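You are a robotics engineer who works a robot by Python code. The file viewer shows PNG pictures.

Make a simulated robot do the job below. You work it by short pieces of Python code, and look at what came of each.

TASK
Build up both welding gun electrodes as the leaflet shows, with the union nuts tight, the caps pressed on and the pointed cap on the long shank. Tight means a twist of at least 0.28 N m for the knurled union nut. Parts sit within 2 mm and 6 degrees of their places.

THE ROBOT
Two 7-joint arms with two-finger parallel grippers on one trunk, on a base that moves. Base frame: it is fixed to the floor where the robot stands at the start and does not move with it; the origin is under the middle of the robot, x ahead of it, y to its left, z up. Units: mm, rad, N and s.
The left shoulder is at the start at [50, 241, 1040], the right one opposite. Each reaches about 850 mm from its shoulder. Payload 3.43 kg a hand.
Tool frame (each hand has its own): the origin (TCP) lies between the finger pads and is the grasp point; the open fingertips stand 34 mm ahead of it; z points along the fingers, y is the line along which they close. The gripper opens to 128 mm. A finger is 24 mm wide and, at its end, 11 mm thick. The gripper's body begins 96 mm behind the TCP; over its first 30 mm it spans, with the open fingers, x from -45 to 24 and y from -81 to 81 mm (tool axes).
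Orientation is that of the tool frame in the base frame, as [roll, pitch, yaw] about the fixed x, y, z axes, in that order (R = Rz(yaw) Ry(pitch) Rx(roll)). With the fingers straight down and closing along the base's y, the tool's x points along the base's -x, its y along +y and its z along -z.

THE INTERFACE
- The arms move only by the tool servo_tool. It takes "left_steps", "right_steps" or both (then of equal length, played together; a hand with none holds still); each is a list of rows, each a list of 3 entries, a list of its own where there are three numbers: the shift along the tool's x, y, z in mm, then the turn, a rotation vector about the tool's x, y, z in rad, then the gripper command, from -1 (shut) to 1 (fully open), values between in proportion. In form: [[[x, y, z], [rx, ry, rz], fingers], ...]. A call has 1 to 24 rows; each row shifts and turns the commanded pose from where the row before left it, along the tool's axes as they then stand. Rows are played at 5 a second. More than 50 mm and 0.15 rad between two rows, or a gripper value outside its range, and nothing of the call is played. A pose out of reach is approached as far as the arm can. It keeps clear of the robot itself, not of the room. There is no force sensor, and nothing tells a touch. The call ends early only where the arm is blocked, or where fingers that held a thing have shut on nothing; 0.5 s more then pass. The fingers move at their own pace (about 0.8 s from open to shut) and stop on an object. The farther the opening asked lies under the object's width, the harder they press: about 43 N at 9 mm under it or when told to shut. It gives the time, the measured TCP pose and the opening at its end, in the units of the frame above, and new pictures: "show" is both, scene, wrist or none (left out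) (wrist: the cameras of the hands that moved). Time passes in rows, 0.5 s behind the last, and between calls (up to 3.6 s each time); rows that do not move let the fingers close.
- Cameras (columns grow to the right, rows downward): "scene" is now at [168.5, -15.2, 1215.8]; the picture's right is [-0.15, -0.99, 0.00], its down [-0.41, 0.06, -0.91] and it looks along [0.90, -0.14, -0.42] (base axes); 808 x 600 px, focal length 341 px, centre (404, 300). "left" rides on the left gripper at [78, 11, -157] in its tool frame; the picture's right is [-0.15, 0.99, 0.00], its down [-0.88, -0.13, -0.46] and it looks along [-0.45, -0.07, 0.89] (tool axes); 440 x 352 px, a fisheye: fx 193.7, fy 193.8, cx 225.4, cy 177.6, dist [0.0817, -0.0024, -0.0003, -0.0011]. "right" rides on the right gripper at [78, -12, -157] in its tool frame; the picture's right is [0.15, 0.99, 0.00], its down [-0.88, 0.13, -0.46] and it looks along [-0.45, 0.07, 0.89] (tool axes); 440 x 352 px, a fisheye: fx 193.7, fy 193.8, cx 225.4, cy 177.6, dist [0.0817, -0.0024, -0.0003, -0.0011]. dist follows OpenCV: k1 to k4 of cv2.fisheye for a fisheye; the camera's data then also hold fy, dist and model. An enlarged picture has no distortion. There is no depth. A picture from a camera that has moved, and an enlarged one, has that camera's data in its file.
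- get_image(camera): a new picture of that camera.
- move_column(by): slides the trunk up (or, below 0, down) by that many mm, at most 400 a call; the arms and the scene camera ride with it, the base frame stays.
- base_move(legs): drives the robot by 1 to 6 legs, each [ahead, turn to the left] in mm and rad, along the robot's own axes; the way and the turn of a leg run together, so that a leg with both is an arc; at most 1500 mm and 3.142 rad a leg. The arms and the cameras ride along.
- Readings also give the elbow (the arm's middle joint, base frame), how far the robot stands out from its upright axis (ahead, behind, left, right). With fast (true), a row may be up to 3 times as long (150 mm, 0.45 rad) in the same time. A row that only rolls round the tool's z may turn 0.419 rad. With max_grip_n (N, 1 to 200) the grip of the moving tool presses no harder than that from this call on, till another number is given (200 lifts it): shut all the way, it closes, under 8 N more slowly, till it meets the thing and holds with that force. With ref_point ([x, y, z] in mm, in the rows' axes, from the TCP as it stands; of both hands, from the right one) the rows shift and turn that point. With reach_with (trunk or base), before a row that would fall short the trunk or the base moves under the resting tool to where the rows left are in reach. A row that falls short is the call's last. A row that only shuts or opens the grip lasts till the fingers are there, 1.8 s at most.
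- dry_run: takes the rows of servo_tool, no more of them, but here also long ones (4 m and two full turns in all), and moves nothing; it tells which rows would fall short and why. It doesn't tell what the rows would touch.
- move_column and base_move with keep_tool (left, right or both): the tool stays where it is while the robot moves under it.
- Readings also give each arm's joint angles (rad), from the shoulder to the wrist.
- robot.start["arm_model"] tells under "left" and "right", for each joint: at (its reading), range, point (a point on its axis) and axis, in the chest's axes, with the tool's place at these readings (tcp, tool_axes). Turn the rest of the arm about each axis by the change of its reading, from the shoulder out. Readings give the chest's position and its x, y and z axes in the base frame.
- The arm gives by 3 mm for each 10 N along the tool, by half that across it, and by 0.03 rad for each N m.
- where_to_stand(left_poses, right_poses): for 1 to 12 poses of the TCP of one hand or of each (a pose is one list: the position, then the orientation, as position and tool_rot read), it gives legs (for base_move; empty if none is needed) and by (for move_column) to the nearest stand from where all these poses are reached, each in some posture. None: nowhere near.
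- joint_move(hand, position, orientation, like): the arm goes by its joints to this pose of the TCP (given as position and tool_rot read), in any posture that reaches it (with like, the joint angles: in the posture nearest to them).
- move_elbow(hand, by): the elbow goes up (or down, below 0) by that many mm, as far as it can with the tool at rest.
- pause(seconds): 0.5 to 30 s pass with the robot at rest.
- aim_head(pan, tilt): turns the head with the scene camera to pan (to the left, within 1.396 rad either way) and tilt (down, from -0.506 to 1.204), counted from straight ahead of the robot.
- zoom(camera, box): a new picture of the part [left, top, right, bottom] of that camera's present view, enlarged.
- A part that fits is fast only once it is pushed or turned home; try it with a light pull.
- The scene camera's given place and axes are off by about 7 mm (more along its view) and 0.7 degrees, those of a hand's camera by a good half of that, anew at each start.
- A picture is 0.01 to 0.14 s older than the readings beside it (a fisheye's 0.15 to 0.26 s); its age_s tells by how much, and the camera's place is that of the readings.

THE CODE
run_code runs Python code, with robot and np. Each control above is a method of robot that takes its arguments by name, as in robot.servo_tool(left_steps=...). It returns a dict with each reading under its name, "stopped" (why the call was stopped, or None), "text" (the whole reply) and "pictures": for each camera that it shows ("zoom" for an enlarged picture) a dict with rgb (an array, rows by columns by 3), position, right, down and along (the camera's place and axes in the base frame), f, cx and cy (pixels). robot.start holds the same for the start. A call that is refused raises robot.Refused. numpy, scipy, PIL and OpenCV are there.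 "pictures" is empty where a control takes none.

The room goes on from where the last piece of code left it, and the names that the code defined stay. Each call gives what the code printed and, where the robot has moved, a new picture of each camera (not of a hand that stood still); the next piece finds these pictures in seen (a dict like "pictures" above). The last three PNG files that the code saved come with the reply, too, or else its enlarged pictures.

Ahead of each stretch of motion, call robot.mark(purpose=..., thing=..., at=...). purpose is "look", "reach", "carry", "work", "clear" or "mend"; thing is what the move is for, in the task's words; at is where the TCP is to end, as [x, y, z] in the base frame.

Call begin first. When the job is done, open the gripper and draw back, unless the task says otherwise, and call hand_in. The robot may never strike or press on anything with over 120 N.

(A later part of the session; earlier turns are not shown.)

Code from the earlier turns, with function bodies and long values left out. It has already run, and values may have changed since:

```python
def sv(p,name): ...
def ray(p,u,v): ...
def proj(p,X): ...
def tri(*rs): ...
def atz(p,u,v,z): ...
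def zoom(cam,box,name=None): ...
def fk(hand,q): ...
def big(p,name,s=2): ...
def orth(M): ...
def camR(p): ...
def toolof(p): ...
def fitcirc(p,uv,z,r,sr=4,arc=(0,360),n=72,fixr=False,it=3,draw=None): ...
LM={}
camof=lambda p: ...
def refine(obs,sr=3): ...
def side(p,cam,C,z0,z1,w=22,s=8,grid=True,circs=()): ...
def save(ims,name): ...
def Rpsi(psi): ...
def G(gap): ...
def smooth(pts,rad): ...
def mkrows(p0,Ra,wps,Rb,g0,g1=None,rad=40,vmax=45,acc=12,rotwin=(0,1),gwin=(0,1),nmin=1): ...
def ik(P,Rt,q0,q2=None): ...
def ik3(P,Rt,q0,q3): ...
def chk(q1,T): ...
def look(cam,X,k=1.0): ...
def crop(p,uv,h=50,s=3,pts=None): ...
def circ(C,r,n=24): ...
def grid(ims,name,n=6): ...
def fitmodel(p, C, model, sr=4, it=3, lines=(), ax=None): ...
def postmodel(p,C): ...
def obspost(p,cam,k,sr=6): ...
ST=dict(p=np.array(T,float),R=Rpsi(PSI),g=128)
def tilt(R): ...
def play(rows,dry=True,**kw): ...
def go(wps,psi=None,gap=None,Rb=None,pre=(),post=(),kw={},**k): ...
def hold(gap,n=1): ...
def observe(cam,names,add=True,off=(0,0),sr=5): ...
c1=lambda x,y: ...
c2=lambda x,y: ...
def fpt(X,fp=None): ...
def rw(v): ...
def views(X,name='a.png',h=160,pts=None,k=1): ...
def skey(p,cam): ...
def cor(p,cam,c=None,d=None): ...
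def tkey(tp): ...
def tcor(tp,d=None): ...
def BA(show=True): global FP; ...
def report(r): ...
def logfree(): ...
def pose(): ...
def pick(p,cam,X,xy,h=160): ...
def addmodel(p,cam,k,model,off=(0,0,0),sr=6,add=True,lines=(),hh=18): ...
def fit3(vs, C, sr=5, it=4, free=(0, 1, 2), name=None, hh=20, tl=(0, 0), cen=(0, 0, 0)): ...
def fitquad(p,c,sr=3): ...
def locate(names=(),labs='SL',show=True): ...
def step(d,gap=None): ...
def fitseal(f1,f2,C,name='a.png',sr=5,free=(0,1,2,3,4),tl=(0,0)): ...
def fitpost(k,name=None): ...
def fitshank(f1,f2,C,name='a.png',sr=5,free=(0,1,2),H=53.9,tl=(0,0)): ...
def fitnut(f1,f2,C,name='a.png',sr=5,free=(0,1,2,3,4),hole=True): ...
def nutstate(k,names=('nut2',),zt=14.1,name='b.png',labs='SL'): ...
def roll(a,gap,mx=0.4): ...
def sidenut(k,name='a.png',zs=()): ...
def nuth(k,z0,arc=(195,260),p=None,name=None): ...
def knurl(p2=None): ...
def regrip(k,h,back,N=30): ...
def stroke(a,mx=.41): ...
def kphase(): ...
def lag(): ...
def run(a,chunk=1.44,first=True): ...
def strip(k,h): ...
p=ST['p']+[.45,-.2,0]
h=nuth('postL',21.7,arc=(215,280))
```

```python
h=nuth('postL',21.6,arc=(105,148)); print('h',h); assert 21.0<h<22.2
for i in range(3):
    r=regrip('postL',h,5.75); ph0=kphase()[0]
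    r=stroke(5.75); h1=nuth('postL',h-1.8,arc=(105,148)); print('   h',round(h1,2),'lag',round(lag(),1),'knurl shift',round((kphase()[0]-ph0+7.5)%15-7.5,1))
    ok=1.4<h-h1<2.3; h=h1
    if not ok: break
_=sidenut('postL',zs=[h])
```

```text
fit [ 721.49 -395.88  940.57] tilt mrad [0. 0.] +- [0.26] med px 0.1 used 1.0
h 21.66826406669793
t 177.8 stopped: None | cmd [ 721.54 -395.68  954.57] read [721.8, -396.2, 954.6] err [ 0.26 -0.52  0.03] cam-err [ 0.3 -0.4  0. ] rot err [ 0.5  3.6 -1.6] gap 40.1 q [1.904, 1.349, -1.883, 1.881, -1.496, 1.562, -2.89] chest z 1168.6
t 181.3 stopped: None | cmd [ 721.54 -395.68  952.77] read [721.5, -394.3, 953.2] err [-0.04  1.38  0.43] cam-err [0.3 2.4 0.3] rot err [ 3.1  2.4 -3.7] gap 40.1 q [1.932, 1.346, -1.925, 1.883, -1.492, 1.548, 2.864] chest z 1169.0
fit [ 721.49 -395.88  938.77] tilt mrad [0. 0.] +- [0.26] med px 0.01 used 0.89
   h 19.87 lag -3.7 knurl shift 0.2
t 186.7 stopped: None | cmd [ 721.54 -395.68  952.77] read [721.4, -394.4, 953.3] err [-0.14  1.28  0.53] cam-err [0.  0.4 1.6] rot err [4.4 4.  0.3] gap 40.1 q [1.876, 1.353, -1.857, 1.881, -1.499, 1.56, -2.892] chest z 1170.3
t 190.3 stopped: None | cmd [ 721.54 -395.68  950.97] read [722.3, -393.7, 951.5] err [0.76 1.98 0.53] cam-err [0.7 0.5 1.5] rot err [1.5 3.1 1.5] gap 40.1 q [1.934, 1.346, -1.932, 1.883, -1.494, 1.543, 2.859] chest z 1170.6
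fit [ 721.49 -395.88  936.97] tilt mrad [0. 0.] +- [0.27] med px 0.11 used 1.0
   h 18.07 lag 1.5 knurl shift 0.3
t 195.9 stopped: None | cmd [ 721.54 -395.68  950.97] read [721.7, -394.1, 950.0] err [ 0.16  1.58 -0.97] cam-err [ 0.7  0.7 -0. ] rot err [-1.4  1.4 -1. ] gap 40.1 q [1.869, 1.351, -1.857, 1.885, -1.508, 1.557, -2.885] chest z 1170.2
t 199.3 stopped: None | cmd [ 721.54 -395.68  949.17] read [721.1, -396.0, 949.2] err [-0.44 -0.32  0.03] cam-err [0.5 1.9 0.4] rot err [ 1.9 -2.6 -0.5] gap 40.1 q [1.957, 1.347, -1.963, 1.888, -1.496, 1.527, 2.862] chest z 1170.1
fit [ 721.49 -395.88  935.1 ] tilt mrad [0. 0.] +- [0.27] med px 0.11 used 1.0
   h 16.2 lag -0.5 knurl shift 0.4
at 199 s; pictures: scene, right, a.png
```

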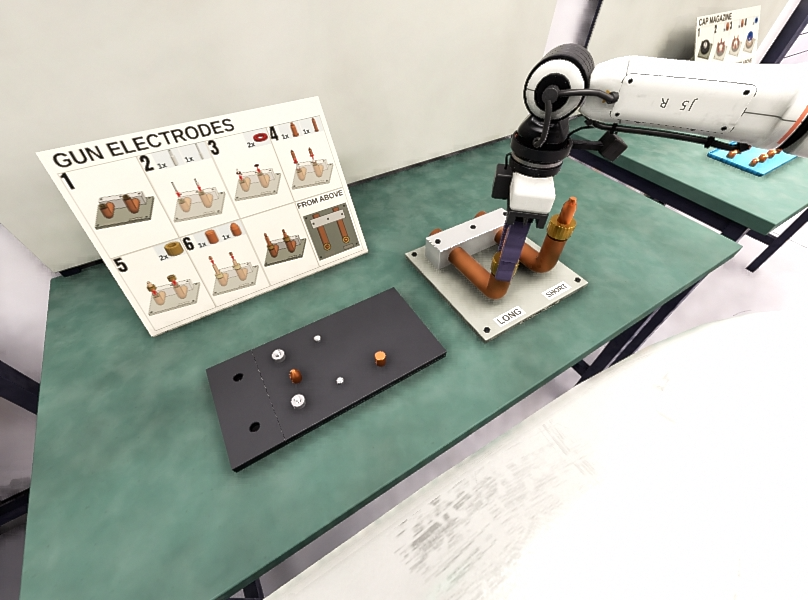

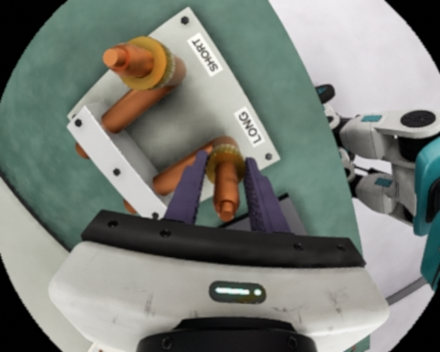

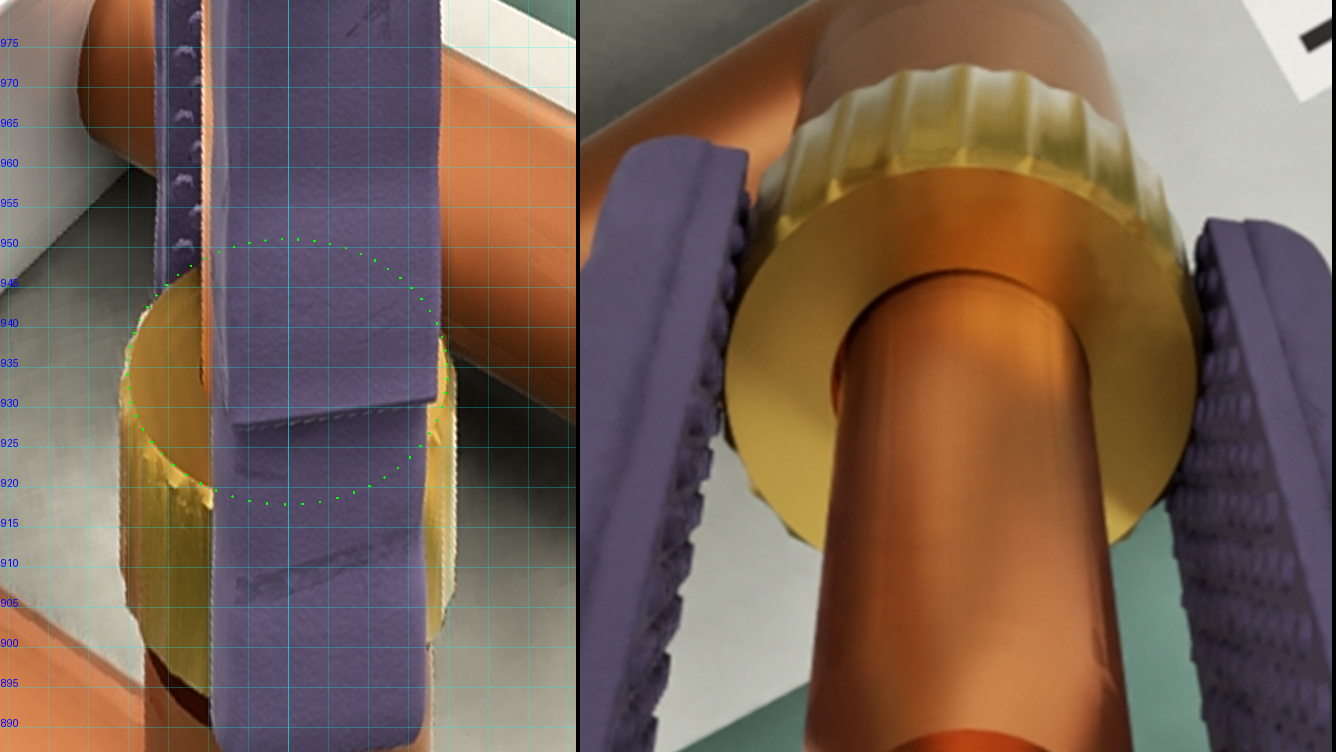

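```python
r=regrip('postL',h,5.75,N=200); ph0=kphase()[0]
r=stroke(2.5); print('   lag',round(lag(),1),'knurl',round((kphase()[0]-ph0+7.5)%15-7.5,1)); ims=[strip('postL',15)]
for i in range(6):
    if lag()>15: break
    r=play(roll(0.15,0)+hold(0,1),dry=False); dp=(kphase()[0]-ph0+7.5)%15-7.5; print('   lag',round(lag(),1),'knurl',round(dp,1)); ims.append(strip('postL',15))
    if abs(dp)>3.5: break
grid(ims,'b.png',3); _=sidenut('postL',zs=[15.2])
```

```text
t 204.4 stopped: None | cmd [ 721.54 -395.68  949.1 ] read [721.3, -396.3, 948.9] err [-0.24 -0.62 -0.2 ] cam-err [-0.5  0.5 -0.5] rot err [ 3.3  0.3 -0.6] gap 40.1 q [1.892, 1.351, -1.888, 1.885, -1.504, 1.545, -2.889] chest z 1169.8
t 206.3 stopped: None | cmd [ 721.54 -395.68  948.3 ] read [720.9, -395.2, 948.2] err [-0.64  0.48 -0.1 ] cam-err [ 0.4 -1.3 -0. ] rot err [-2.7 -1.5 -6.2] gap 39.6 q [1.941, 1.349, -1.948, 1.89, -1.503, 1.532, -0.377] chest z 1169.9
   lag -6.2 knurl -1.0
t 206.8 stopped: None | cmd [ 721.54 -395.68  948.3 ] read [720.8, -395.1, 948.2] err [-0.74  0.58 -0.1 ] cam-err [-2.5 -1.8  0.1] rot err [-2.4 -0.4 -2.8] gap 39.6 q [1.934, 1.349, -1.941, 1.89, -1.504, 1.534, -0.234] chest z 1169.9
   lag -2.8 knurl -1.0
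t 207.4 stopped: None | cmd [ 721.54 -395.68  948.3 ] read [720.8, -395.1, 948.2] err [-0.74  0.58 -0.1 ] cam-err [-1.4 -1.7  0.2] rot err [-3.2 -0.7  2.6] gap 39.6 q [1.927, 1.349, -1.932, 1.89, -1.504, 1.536, -0.087] chest z 1169.9
   lag 2.6 knurl -0.9
t 208.0 stopped: None | cmd [ 721.54 -395.68  948.3 ] read [720.8, -395.0, 948.1] err [-0.74  0.68 -0.2 ] cam-err [-1.7 -1.5  0.3] rot err [-3.6 -1.   8.7] gap 39.6 q [1.92, 1.349, -1.923, 1.89, -1.506, 1.538, 0.054] chest z 1169.9
   lag 8.7 knurl -1.2
t 208.5 stopped: None | cmd [ 721.54 -395.68  948.3 ] read [720.8, -394.9, 948.1] err [-0.74  0.78 -0.2 ] cam-err [-1.5 -1.7 -0.6] rot err [-2.5  0.  30.6] gap 40.0 q [1.913, 1.347, -1.916, 1.888, -1.506, 1.541, 0.187] chest z 1169.9
   lag 30.6 knurl -1.2
at 208 s; pictures: scene, right, b.png, a.png
```

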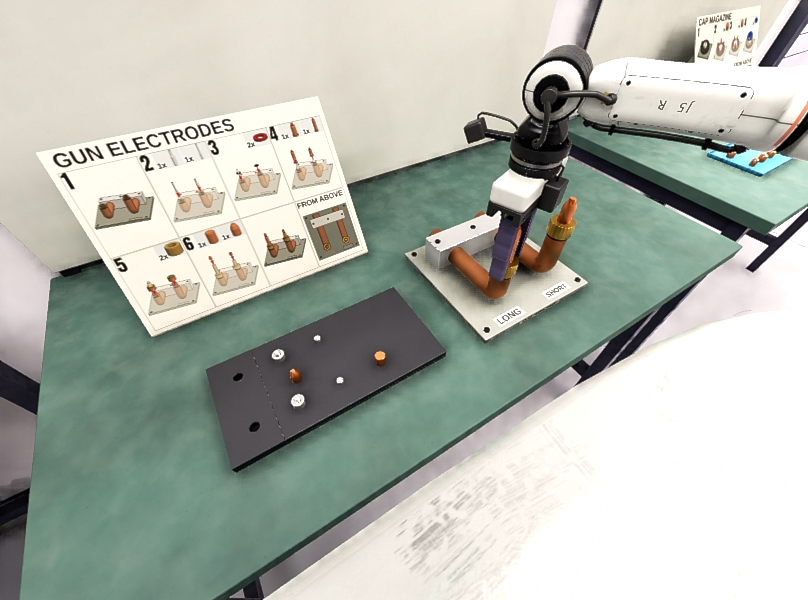

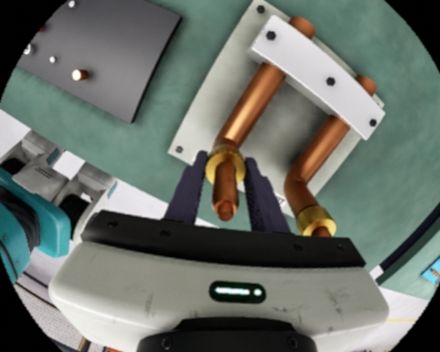

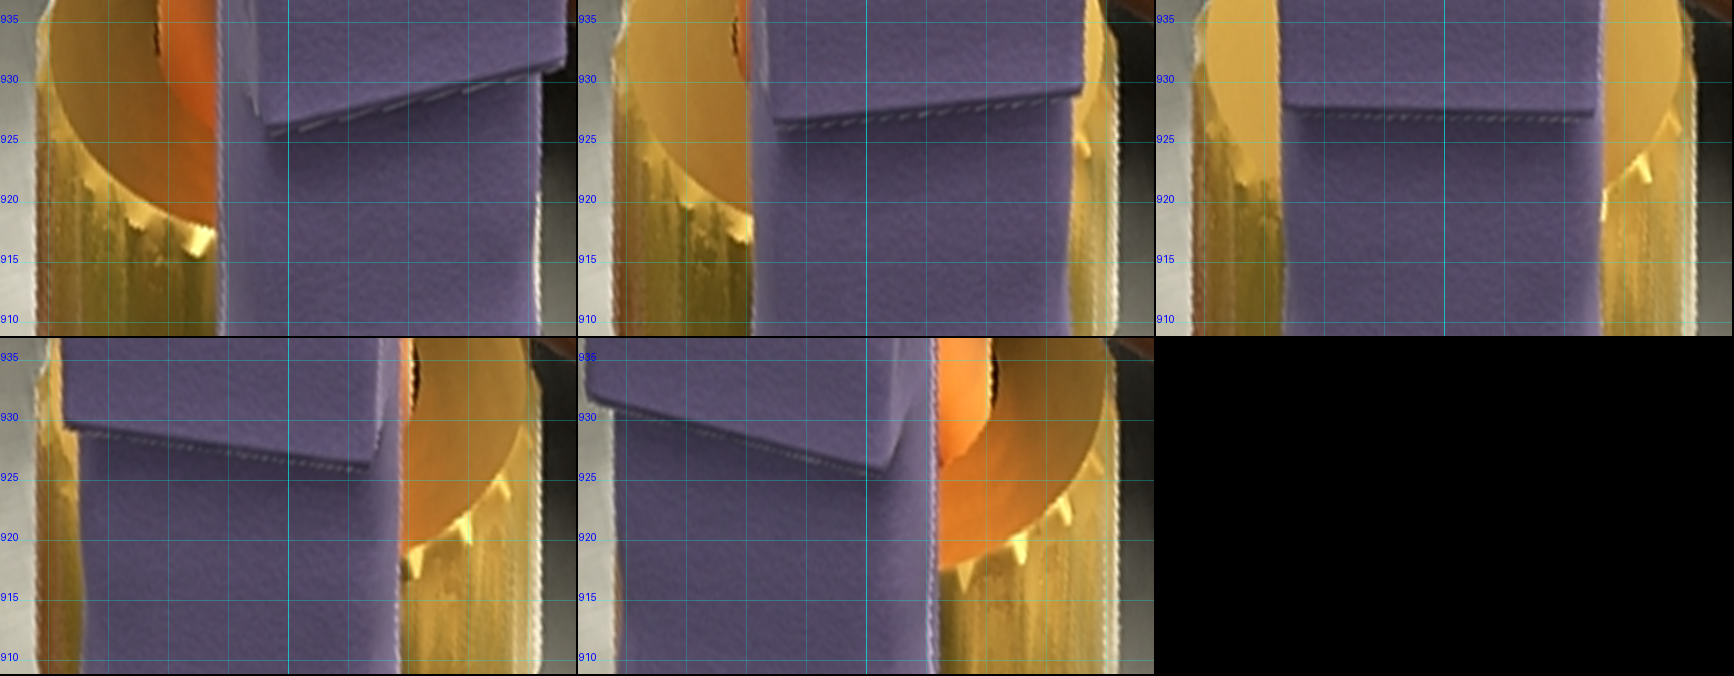

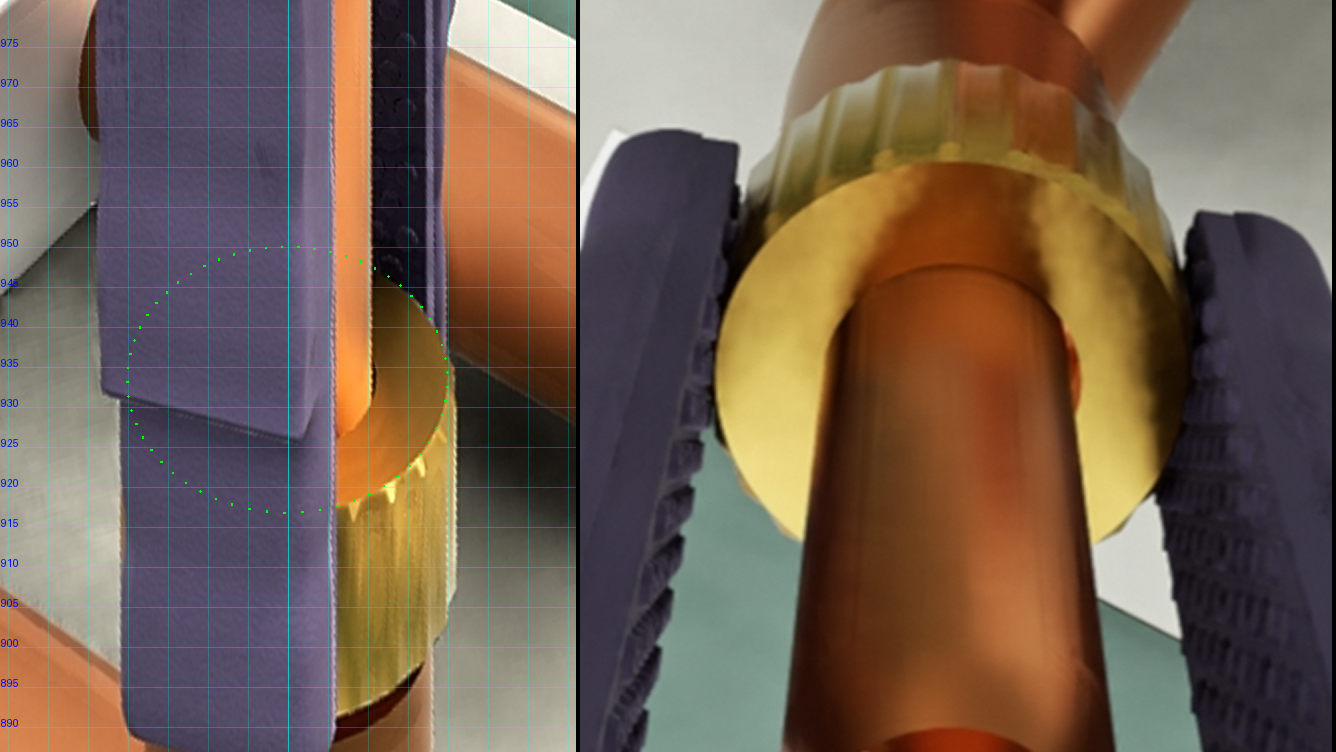

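```python
r=play(roll(0.03,0)+hold(0,3),dry=False); print('lag',lag(),'torque ~',lag()/30,'knurl',round((kphase()[0]-ph0+7.5)%15-7.5,1)); ims.append(strip('postL',15)); grid(ims[-2:],'b.png',2); print(nuth('postL',15.2,arc=(205,265)))
```

```text
t 209.3 stopped: None | cmd [ 721.54 -395.68  948.3 ] read [721.3, -394.8, 948.2] err [-0.24  0.88 -0.1 ] cam-err [-1.5 -1.5 -0.6] rot err [-1.4  3.3 25.7] gap 40.0 q [1.909, 1.347, -1.913, 1.885, -1.503, 1.541, 0.218] chest z 1169.9
lag 25.690422829421383 torque ~ 0.8563474276473795 knurl -3.0
fit [ 721.49 -395.88  934.18] tilt mrad [0. 0.] +- [0.27] med px 0.2 used 0.92
15.276603098963392
at 209 s; pictures: scene, b.png
```

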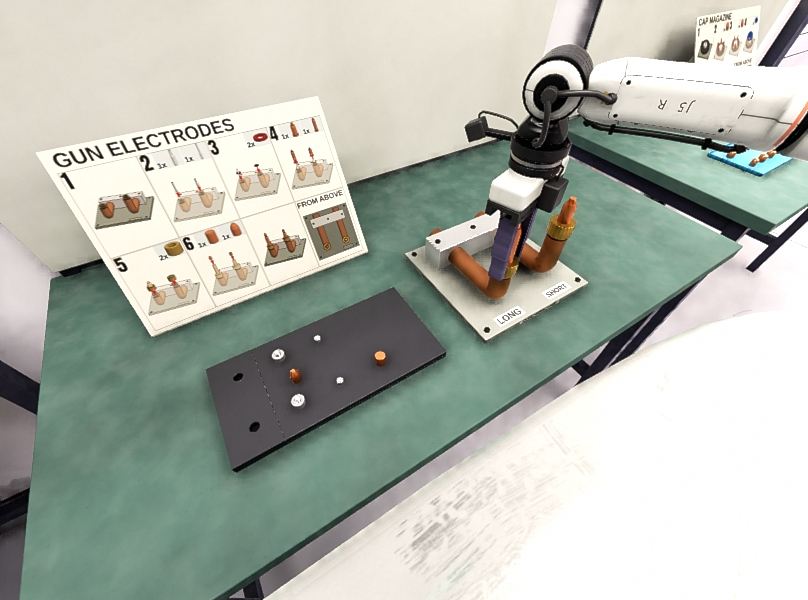

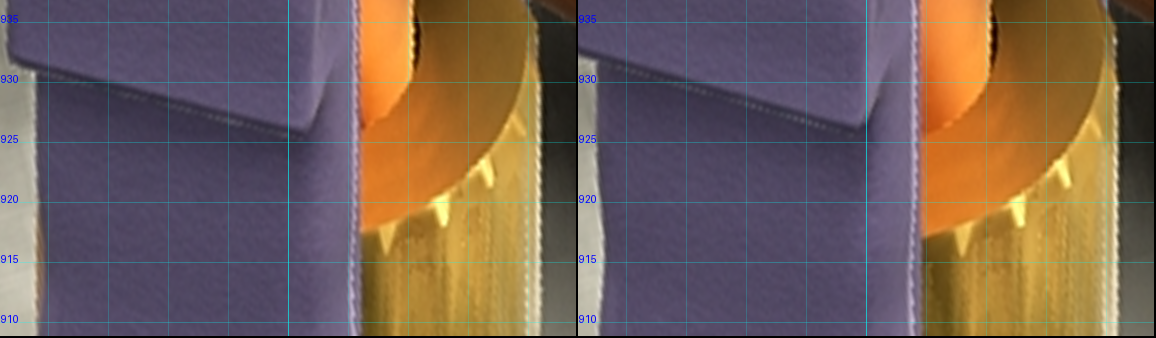

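```python
robot.mark(purpose='clear',thing='second union nut',at=(ST['p']+[0,0,110]).tolist())
r=play([[[0,0,0],[0,0,-.02],G(55)]]+hold(55,1),dry=False)
tgt=np.r_[LM['capF'][:2]-[0.6,0.2],872.3]; p=ST['p']
robot.mark(purpose='reach',thing='flat cap',at=tgt.tolist())
r=go([[p[0],p[1],1105],[tgt[0],tgt[1],975],tgt],psi=-0.6,gap=32,gwin=(0.25,0.6),rad=[50,65],rotwin=(0.0,0.97),acc=16,post=hold(32,2))
t,R=locate(['capP','capF'],labs='')
f1,f2=views(t+R@[0,0,28],pts=[t+R@fpt([1,s,32]) for s in (1,-1)]+list(circ(LM['capF'],7.3))+list(circ(np.r_[LM['capF'][:2],834.6],8)),h=140,name='b.png')
x=fit3([(f1,'scene',[(0,8,100,260)],[(8,2,18,1),(8,2,18,-1)]),(f2,'right',[(0,8,100,260)],[(8,2,18,1),(8,2,18,-1)])],np.r_[LM['capF'][:2],834.6],sr=5,name='a.png',cen=(0,0,10))
print('part in tool',R.T@(x[:3]-t),'world',x[:3]-t)
```

```text
t 210.1 stopped: None | cmd [ 721.54 -395.68  948.3 ] read [723.3, -396.7, 948.4] err [ 1.76 -1.02  0.1 ] cam-err [-1.  -0.9  1.3] rot err [-1.7 -1.1  3.2] gap 55.2 q [1.911, 1.347, -1.909, 1.885, -1.503, 1.543, 0.22] chest z 1170.0
t 214.2 stopped: None | cmd [ 678.43 -158.01  872.3 ] read [679.9, -156.5, 872.7] err [1.47 1.51 0.4 ] cam-err [ 1.5 -0.7  0. ] rot err [-1.6  4.6 -2.2] gap 31.0 q [1.663, 0.737, -1.887, 2.005, -1.613, 1.314, -1.124] chest z 1170.8
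located [ 678.78 -157.42  873.1 ] true-cmd [0.35 0.58 0.8 ] n 4 rms 0.54 tilt [-4.7 -1.8]
fit [ 678.76 -157.72  835.46] tilt mrad [0. 0.] +- [0.24 0.1  0.58] med px 0.19 used 0.92
part in tool [-0.259 -0.104 37.64 ] world [ -0.021  -0.301 -37.64 ]
at 214 s; pictures: scene, right, b.png, a.png
```

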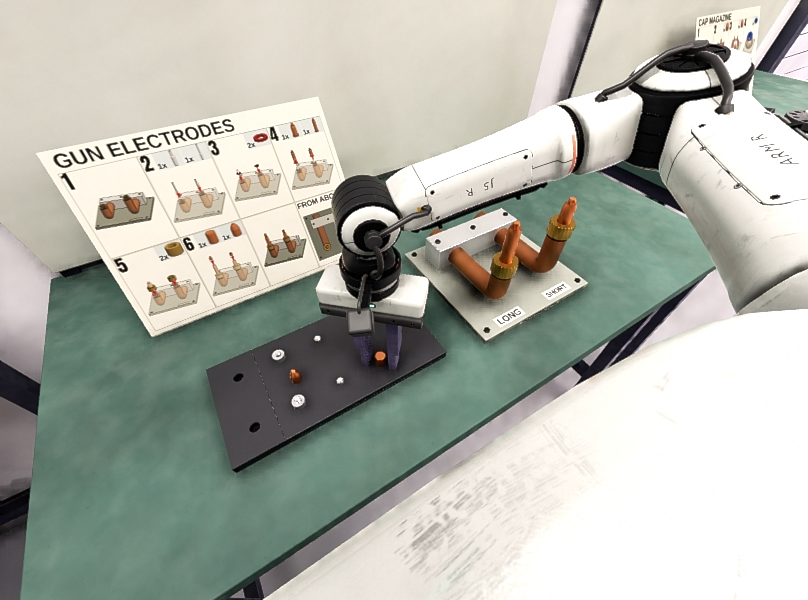

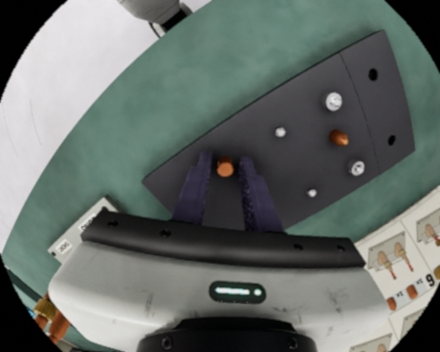

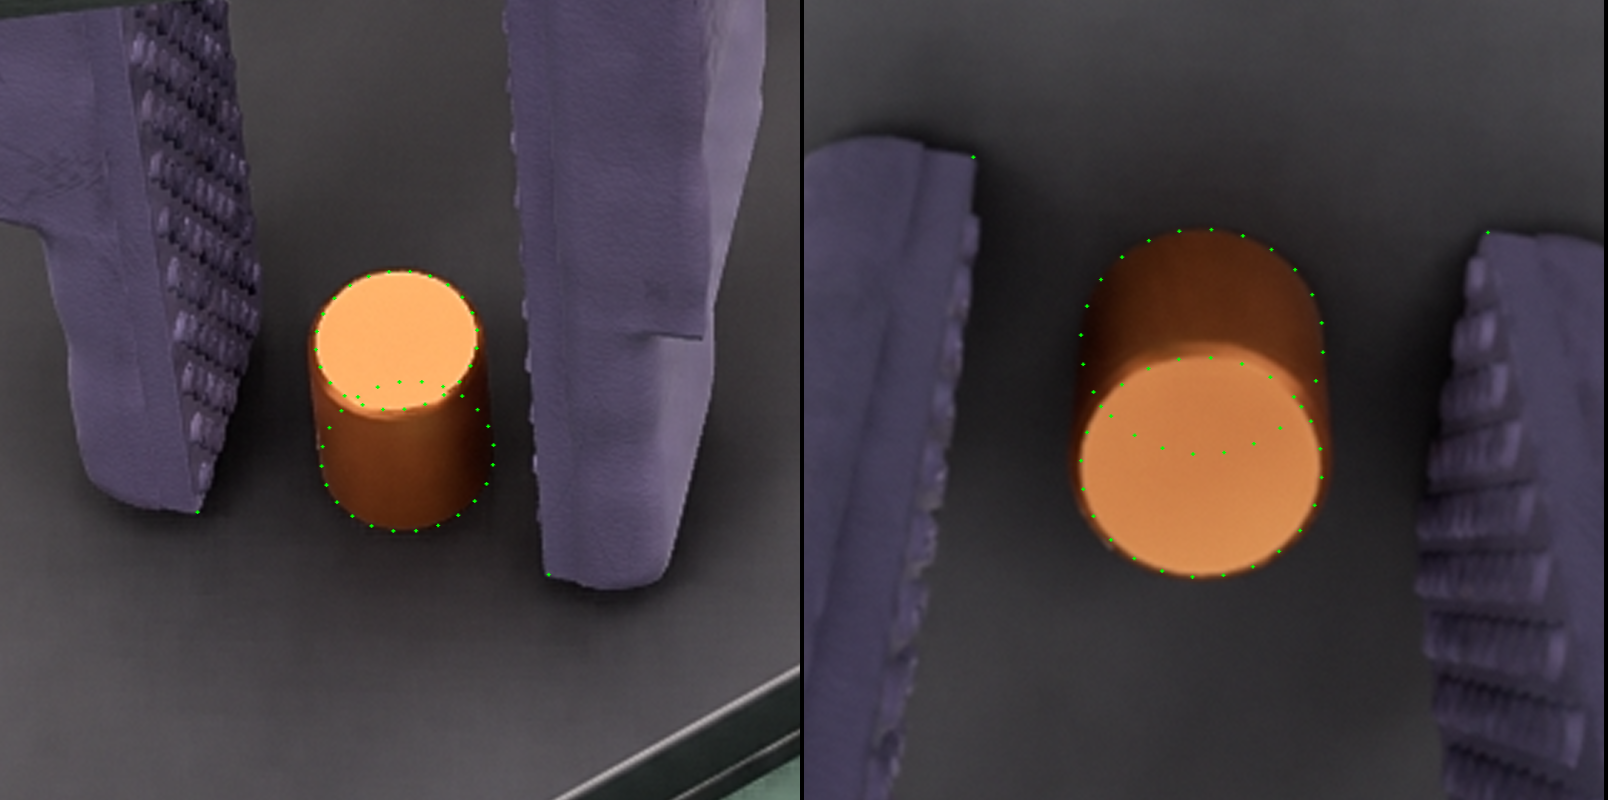

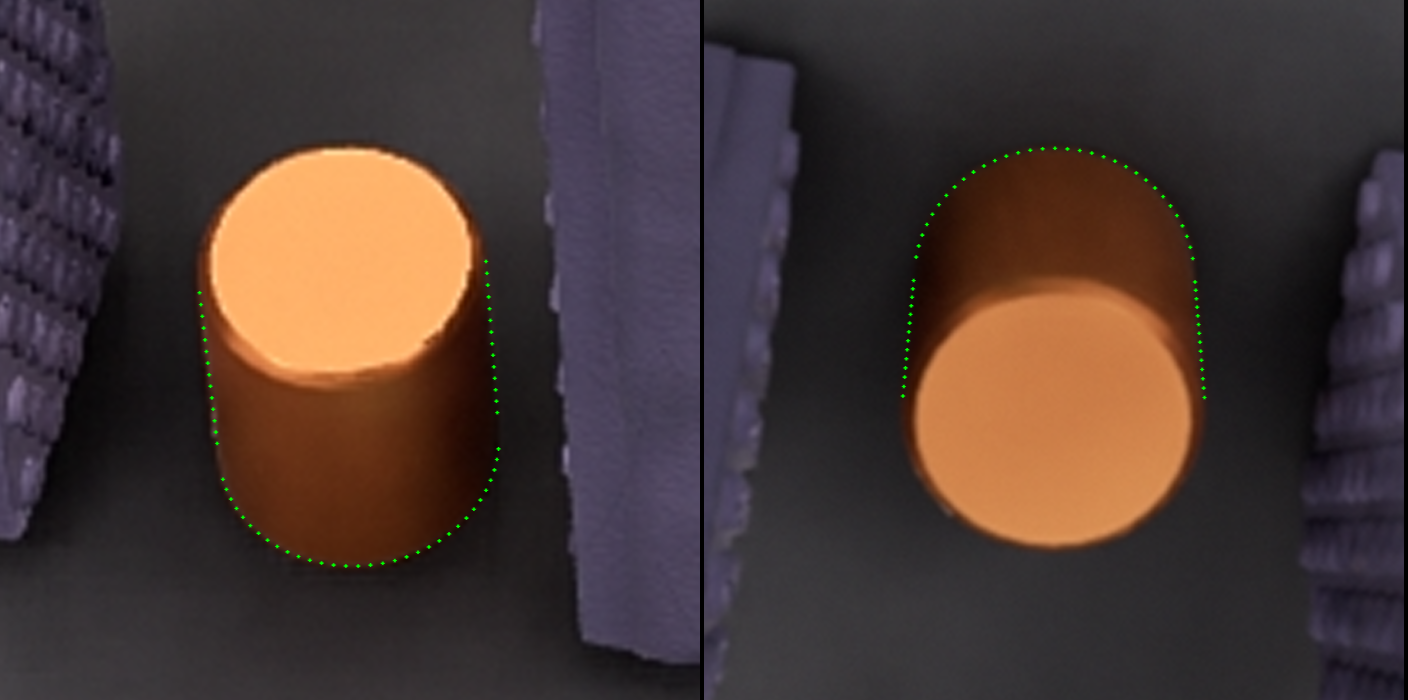

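```python
r=play(hold(0,1),dry=False,max_grip_n=200)
assert 12<r['right_finger_gap']<18
PS3=-0.4
tgt=np.r_[LM['postS'][:2]+[-.2,0],1053]; p=ST['p']
robot.mark(purpose='carry',thing='flat cap',at=[739,-514.5,1037])
r=go([[p[0],p[1],1060],[tgt[0],tgt[1],1098],tgt],psi=PS3,rad=[140,36],rotwin=(0.1,0.85),post=hold(0,2))
t,R=locate([]); 
f1,f2=views(t+R@[0,0,42],name='b.png',pts=list(circ(LM['postS']+[0,0,57.8],4.65))+list(circ(LM['postS']+[0,0,49.8],8)),h=130)
def fitcap(f1,f2,C,top=(20,7.25),name='a.png',sr=5,free=(0,1,2)):
    return fit3([(f1,'scene',[(0,8,190,265)],[(8,1,13,-1)]),(f2,'right',[(0,8,125,235),(*top,0,355)],[])],C,sr=sr,name=name,cen=(0,0,4),free=free,it=5)
x=fitcap(f1,f2,t+R@[-.2,0,38.3])
print('in tool',R.T@(x[:3]-t),'d',LM['postS']+[0,0,57.8]-x[:3])
y=fit3([(f1,'scene',[(0,4.65,0,355)],[(10.5,-35,-18,1),(10.5,-35,-18,-1)]),(f2,'right',[(-8,8,140,220)],[])],LM['postS']+[0,0,57.8],sr=4,name='c.png'); print('tip-cap',y[:3]-x[:3])
```

```text
t 215.2 stopped: None | cmd [ 678.43 -158.01  872.3 ] read [679.9, -156.5, 872.6] err [1.47 1.51 0.3 ] cam-err [ 1.5 -0.6 -0.2] rot err [-1.8  4.6 -2.1] gap 14.9 q [1.662, 0.735, -1.887, 2.005, -1.613, 1.314, -1.124] chest z 1170.8
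t 218.9 stopped: None | cmd [ 739.04 -514.54 1053.  ] read [739.4, -515.1, 1054.2] err [ 0.36 -0.56  1.2 ] cam-err [0.7 0.2 0.6] rot err [-0.9  2.3 -0. ] gap 14.9 q [1.979, 1.4, -1.665, 1.522, -1.517, 1.883, -2.463] chest z 1169.9
located [ 738.59 -514.9  1053.83] true-cmd [-0.45 -0.36  0.83] n 8 rms 0.33 tilt [-2.3 -1. ]
fit [ 739.1  -515.14 1016.01] tilt mrad [0. 0.] +- [0.12 0.08 0.23] med px 0.51 used 0.94
in tool [-0.627  0.047 37.82 ] d [ 0.145  0.595 -9.039]
fit [ 738.9  -514.81 1006.76] tilt mrad [0. 0.] +- [0.12 0.16 0.13] med px 0.1 used 1.0
tip-cap [-0.203  0.332 -9.249]
at 219 s; pictures: scene, right, b.png, a.png, c.png
```

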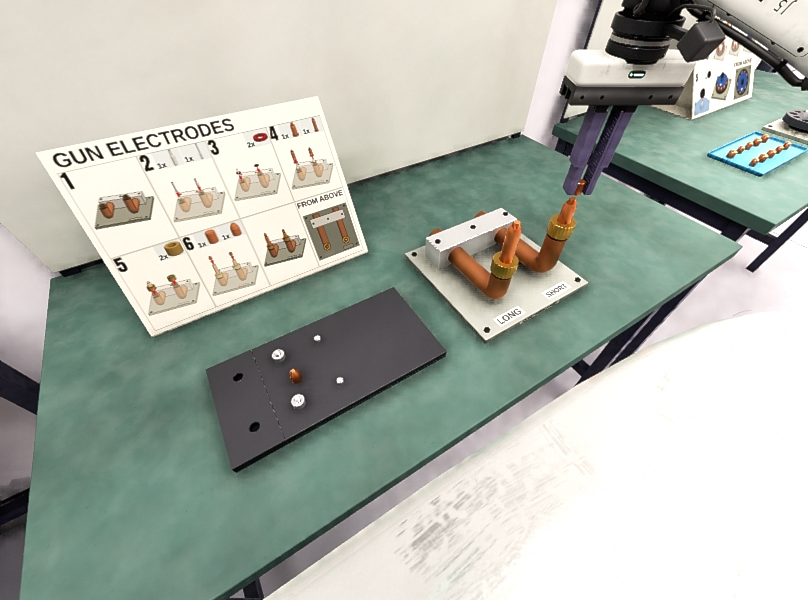

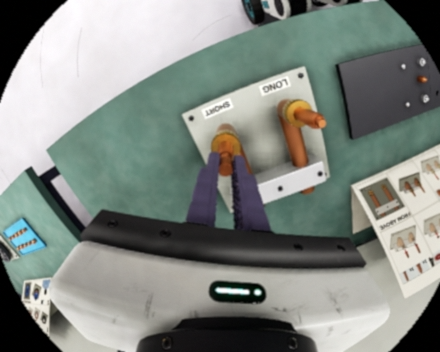

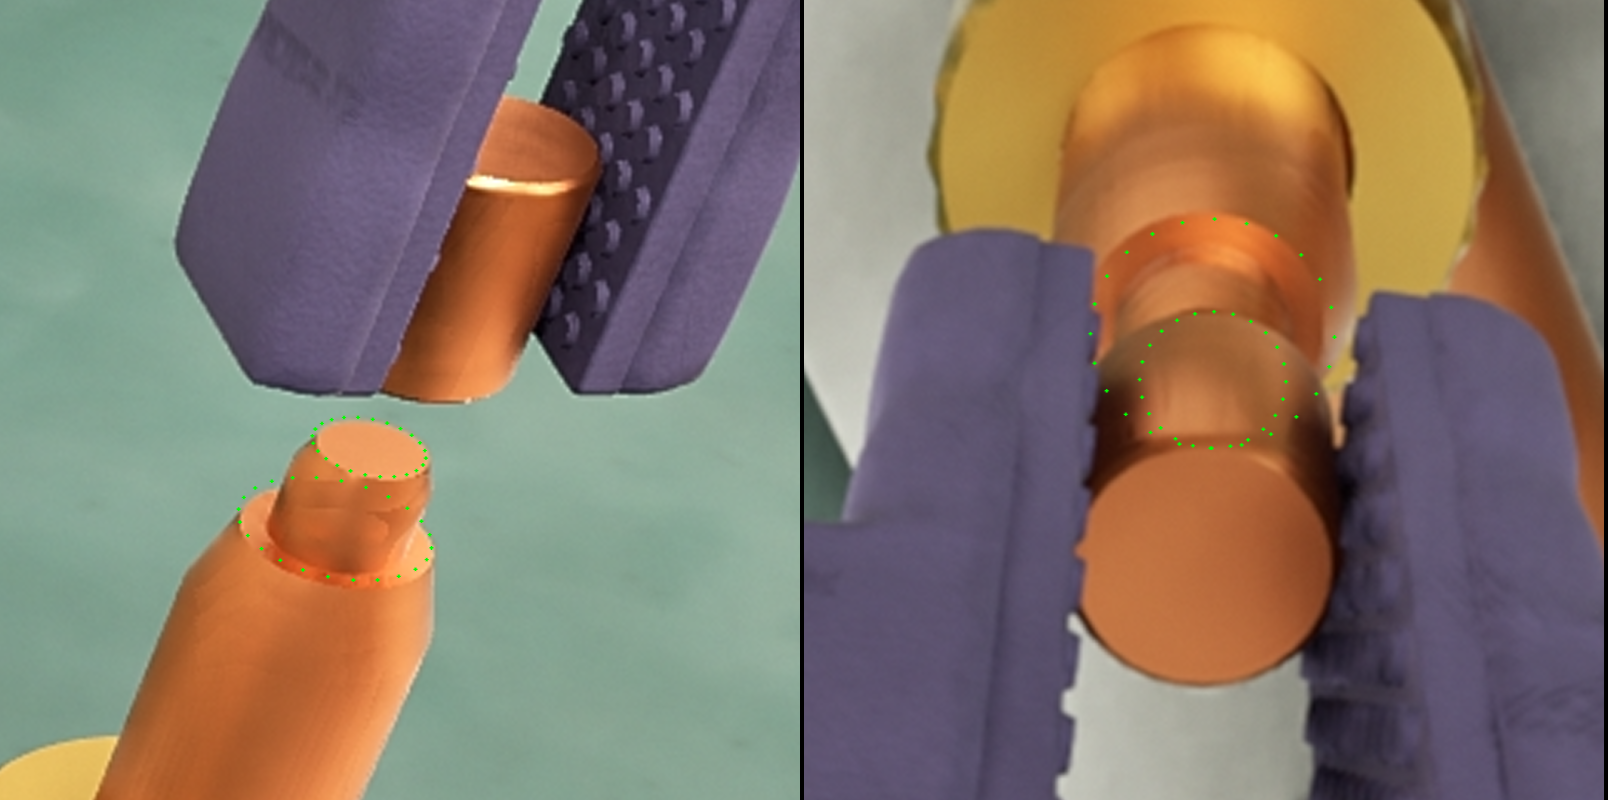

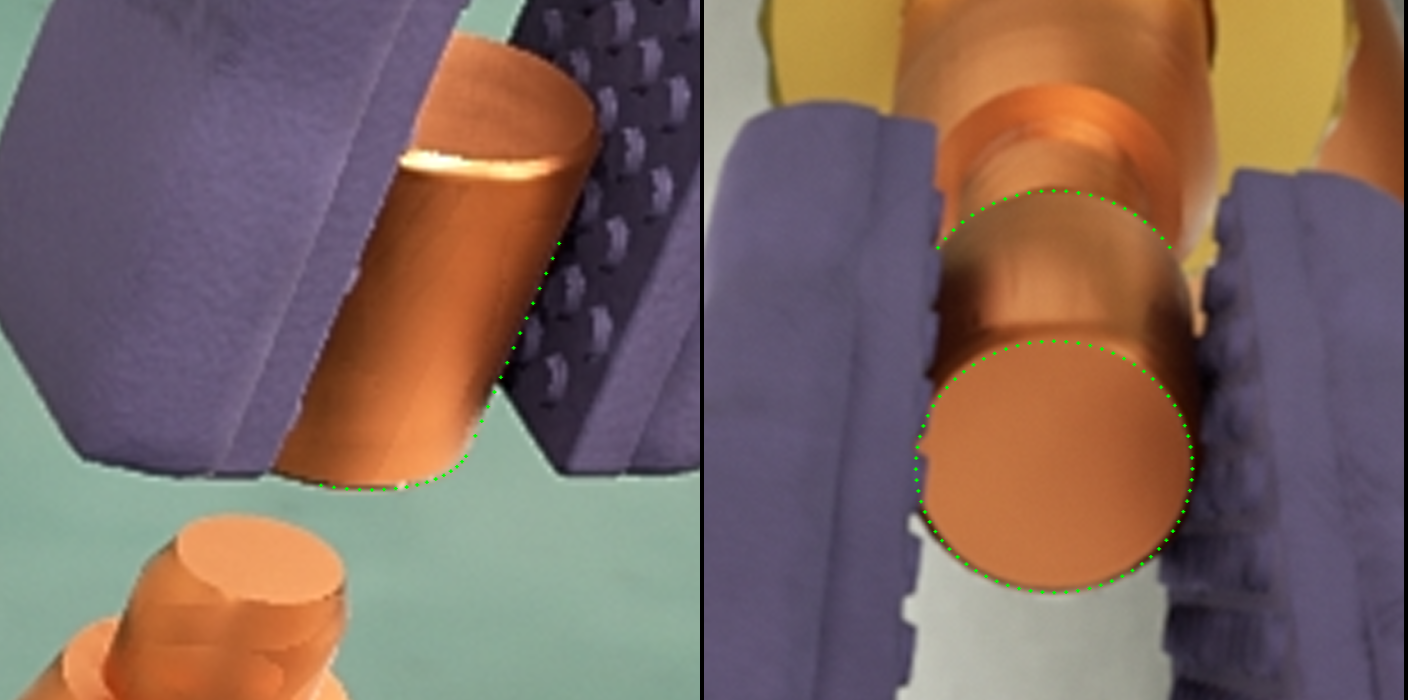

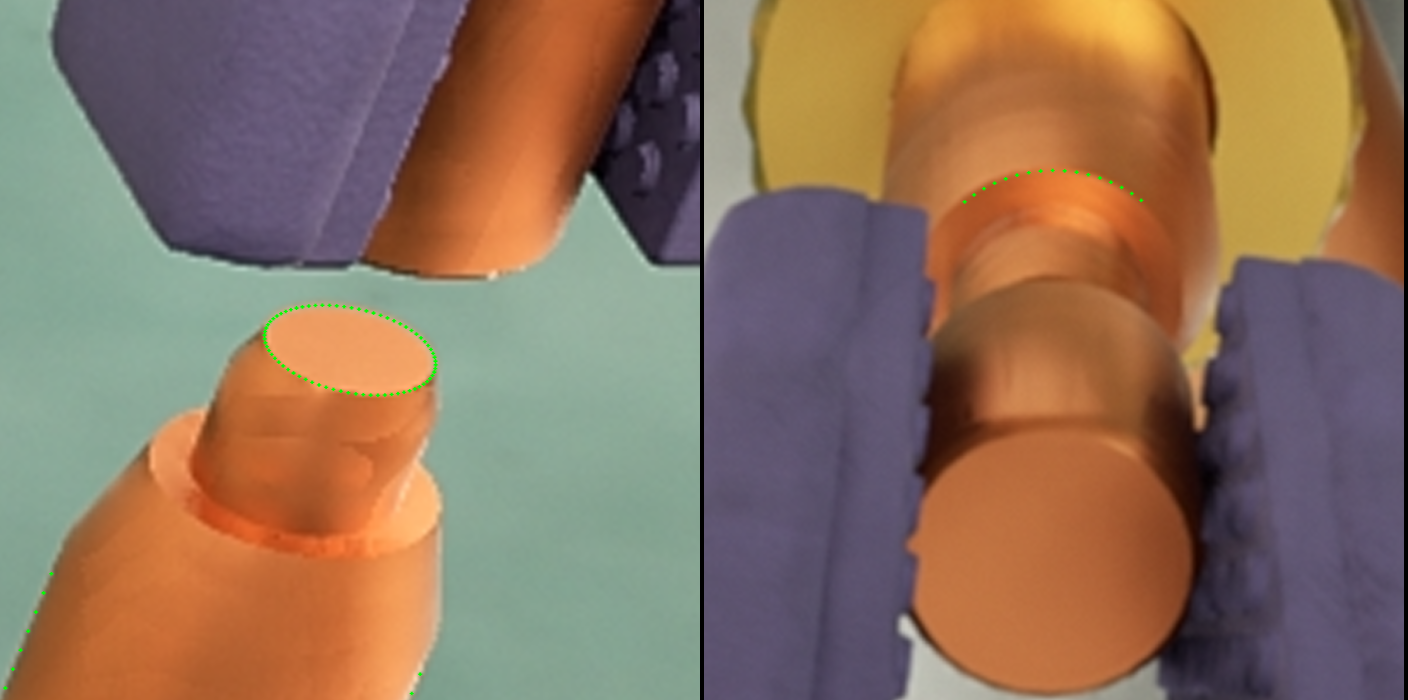

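```python
TIP={'postS':y[:3].copy()}
def capstate(k,top,zt,name='b.png'):
    t,R=locate([]); f1,f2=look('scene',t+R@[0,0,36]),look('right',t+R@[0,0,36])
    x=fitcap(f1,f2,t+R@[-.4,0,zt],top=top,name=None); print('in tool',(R.T@(x[:3]-t)).round(2),'cap bottom rel shoulder',(x[:3]-TIP[k]+[0,0,8]).round(2))
    im=side(f1,'scene',TIP[k],982,1032,w=18,s=14); q=cor(f2,'right')
    save([im,crop(f2,proj(q,t+R@[0,0,30]),100,3.5)],name); return im,crop(f2,proj(q,t+R@[0,0,30]),72,3.5)
p=ST['p']+[-.25,.4,0]
r=go([p-[0,0,2],p-[0,0,17.3]],rad=1,vmax=3.5,acc=3,post=hold(0,2))
c0=capstate('postS',(20,7.25),37.9)
```

```text
t 220.6 stopped: None | cmd [ 738.79 -514.14 1035.7 ] read [739.3, -514.5, 1037.8] err [ 0.51 -0.36  2.1 ] cam-err [-0.3  0.1  1.4] rot err [-1.4  2.5 -0.3] gap 14.9 q [1.946, 1.414, -1.676, 1.539, -1.52, 1.841, -2.461] chest z 1170.0
located [ 738.94 -514.53 1037.26] true-cmd [ 0.14 -0.38  1.56] n 8 rms 0.36 tilt [-2.5 -1.5]
fit [ 739.3  -514.71  999.93] tilt mrad [0. 0.] +- [0.12 0.08 0.25] med px 0.41 used 0.92
in tool [-0.47  0.06 37.33] cap bottom rel shoulder [0.41 0.1  1.17]
at 221 s; pictures: scene, right, b.png
```

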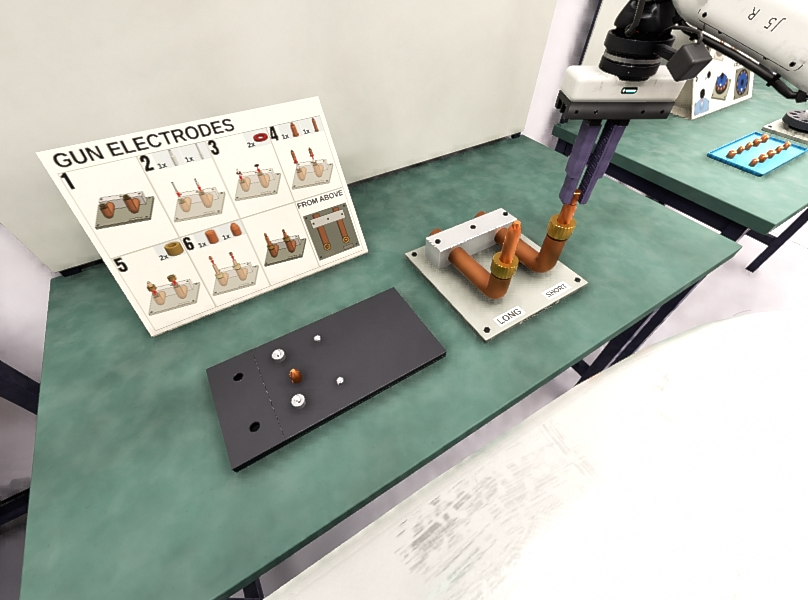

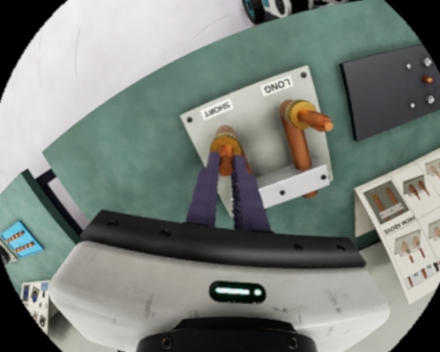

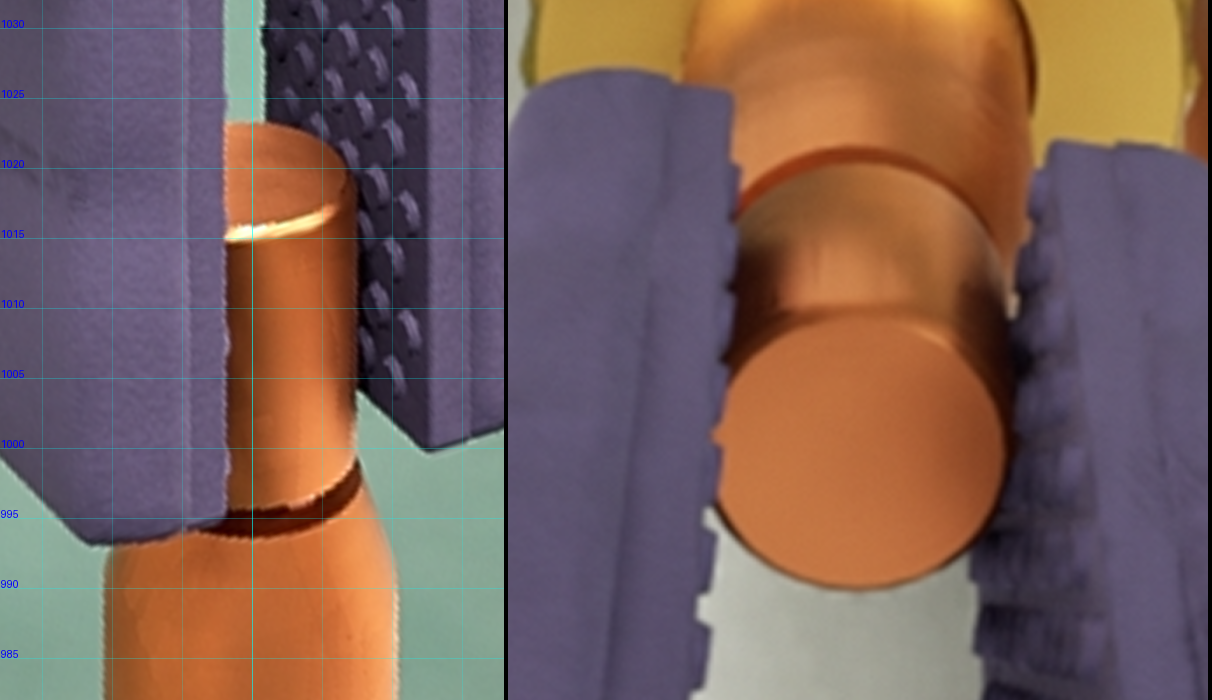

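```python
robot.mark(purpose='work',thing='flat cap',at=[738.9,-514.6,1035.5])
r=go([ST['p']+[-.2,0,-10]],vmax=3,acc=3,post=hold(0,2))
c1=capstate('postS',(20,7.25),37.5); grid([c0[0],c1[0],c0[1],c1[1]],'b.png',4)
```

```text
t 222.1 stopped: None | cmd [ 738.59 -514.14 1025.7 ] read [738.4, -513.8, 1036.5] err [-0.19  0.34 10.8 ] cam-err [ 2.1 -1.  10.9] rot err [-4.8 -5.4 -0.8] gap 14.9 q [1.937, 1.417, -1.672, 1.545, -1.525, 1.833, -2.461] chest z 1169.9
located [ 738.12 -514.64 1036.38] true-cmd [-0.47 -0.5  10.68] n 8 rms 0.24 tilt [ 5.4 -4.8]
fit [ 738.49 -514.94  999.31] tilt mrad [0. 0.] +- [0.2  0.1  0.29] med px 0.75 used 0.93
in tool [-0.2  -0.05 37.07] cap bottom rel shoulder [-0.41 -0.13  0.55]
at 222 s; pictures: scene
```

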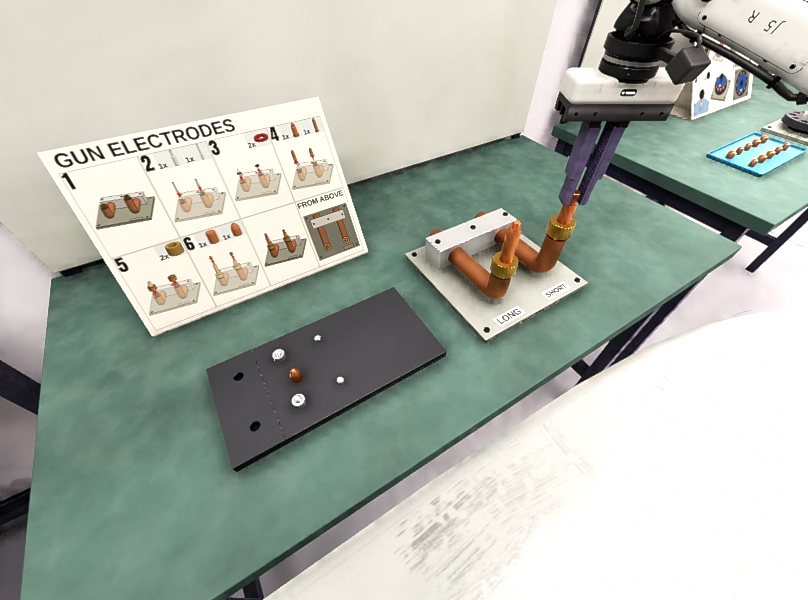

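```python
grid([c0[0],c1[0],c0[1],c1[1]],'c1.png',4)
```

```text
at 222 s; pictures: none, as the robot has not moved
```

```python
save([c0[0],c1[0]],'a.png'); save([c0[1],c1[1]],'c.png')
```

```text
at 222 s; pictures: a.png, c.png
```

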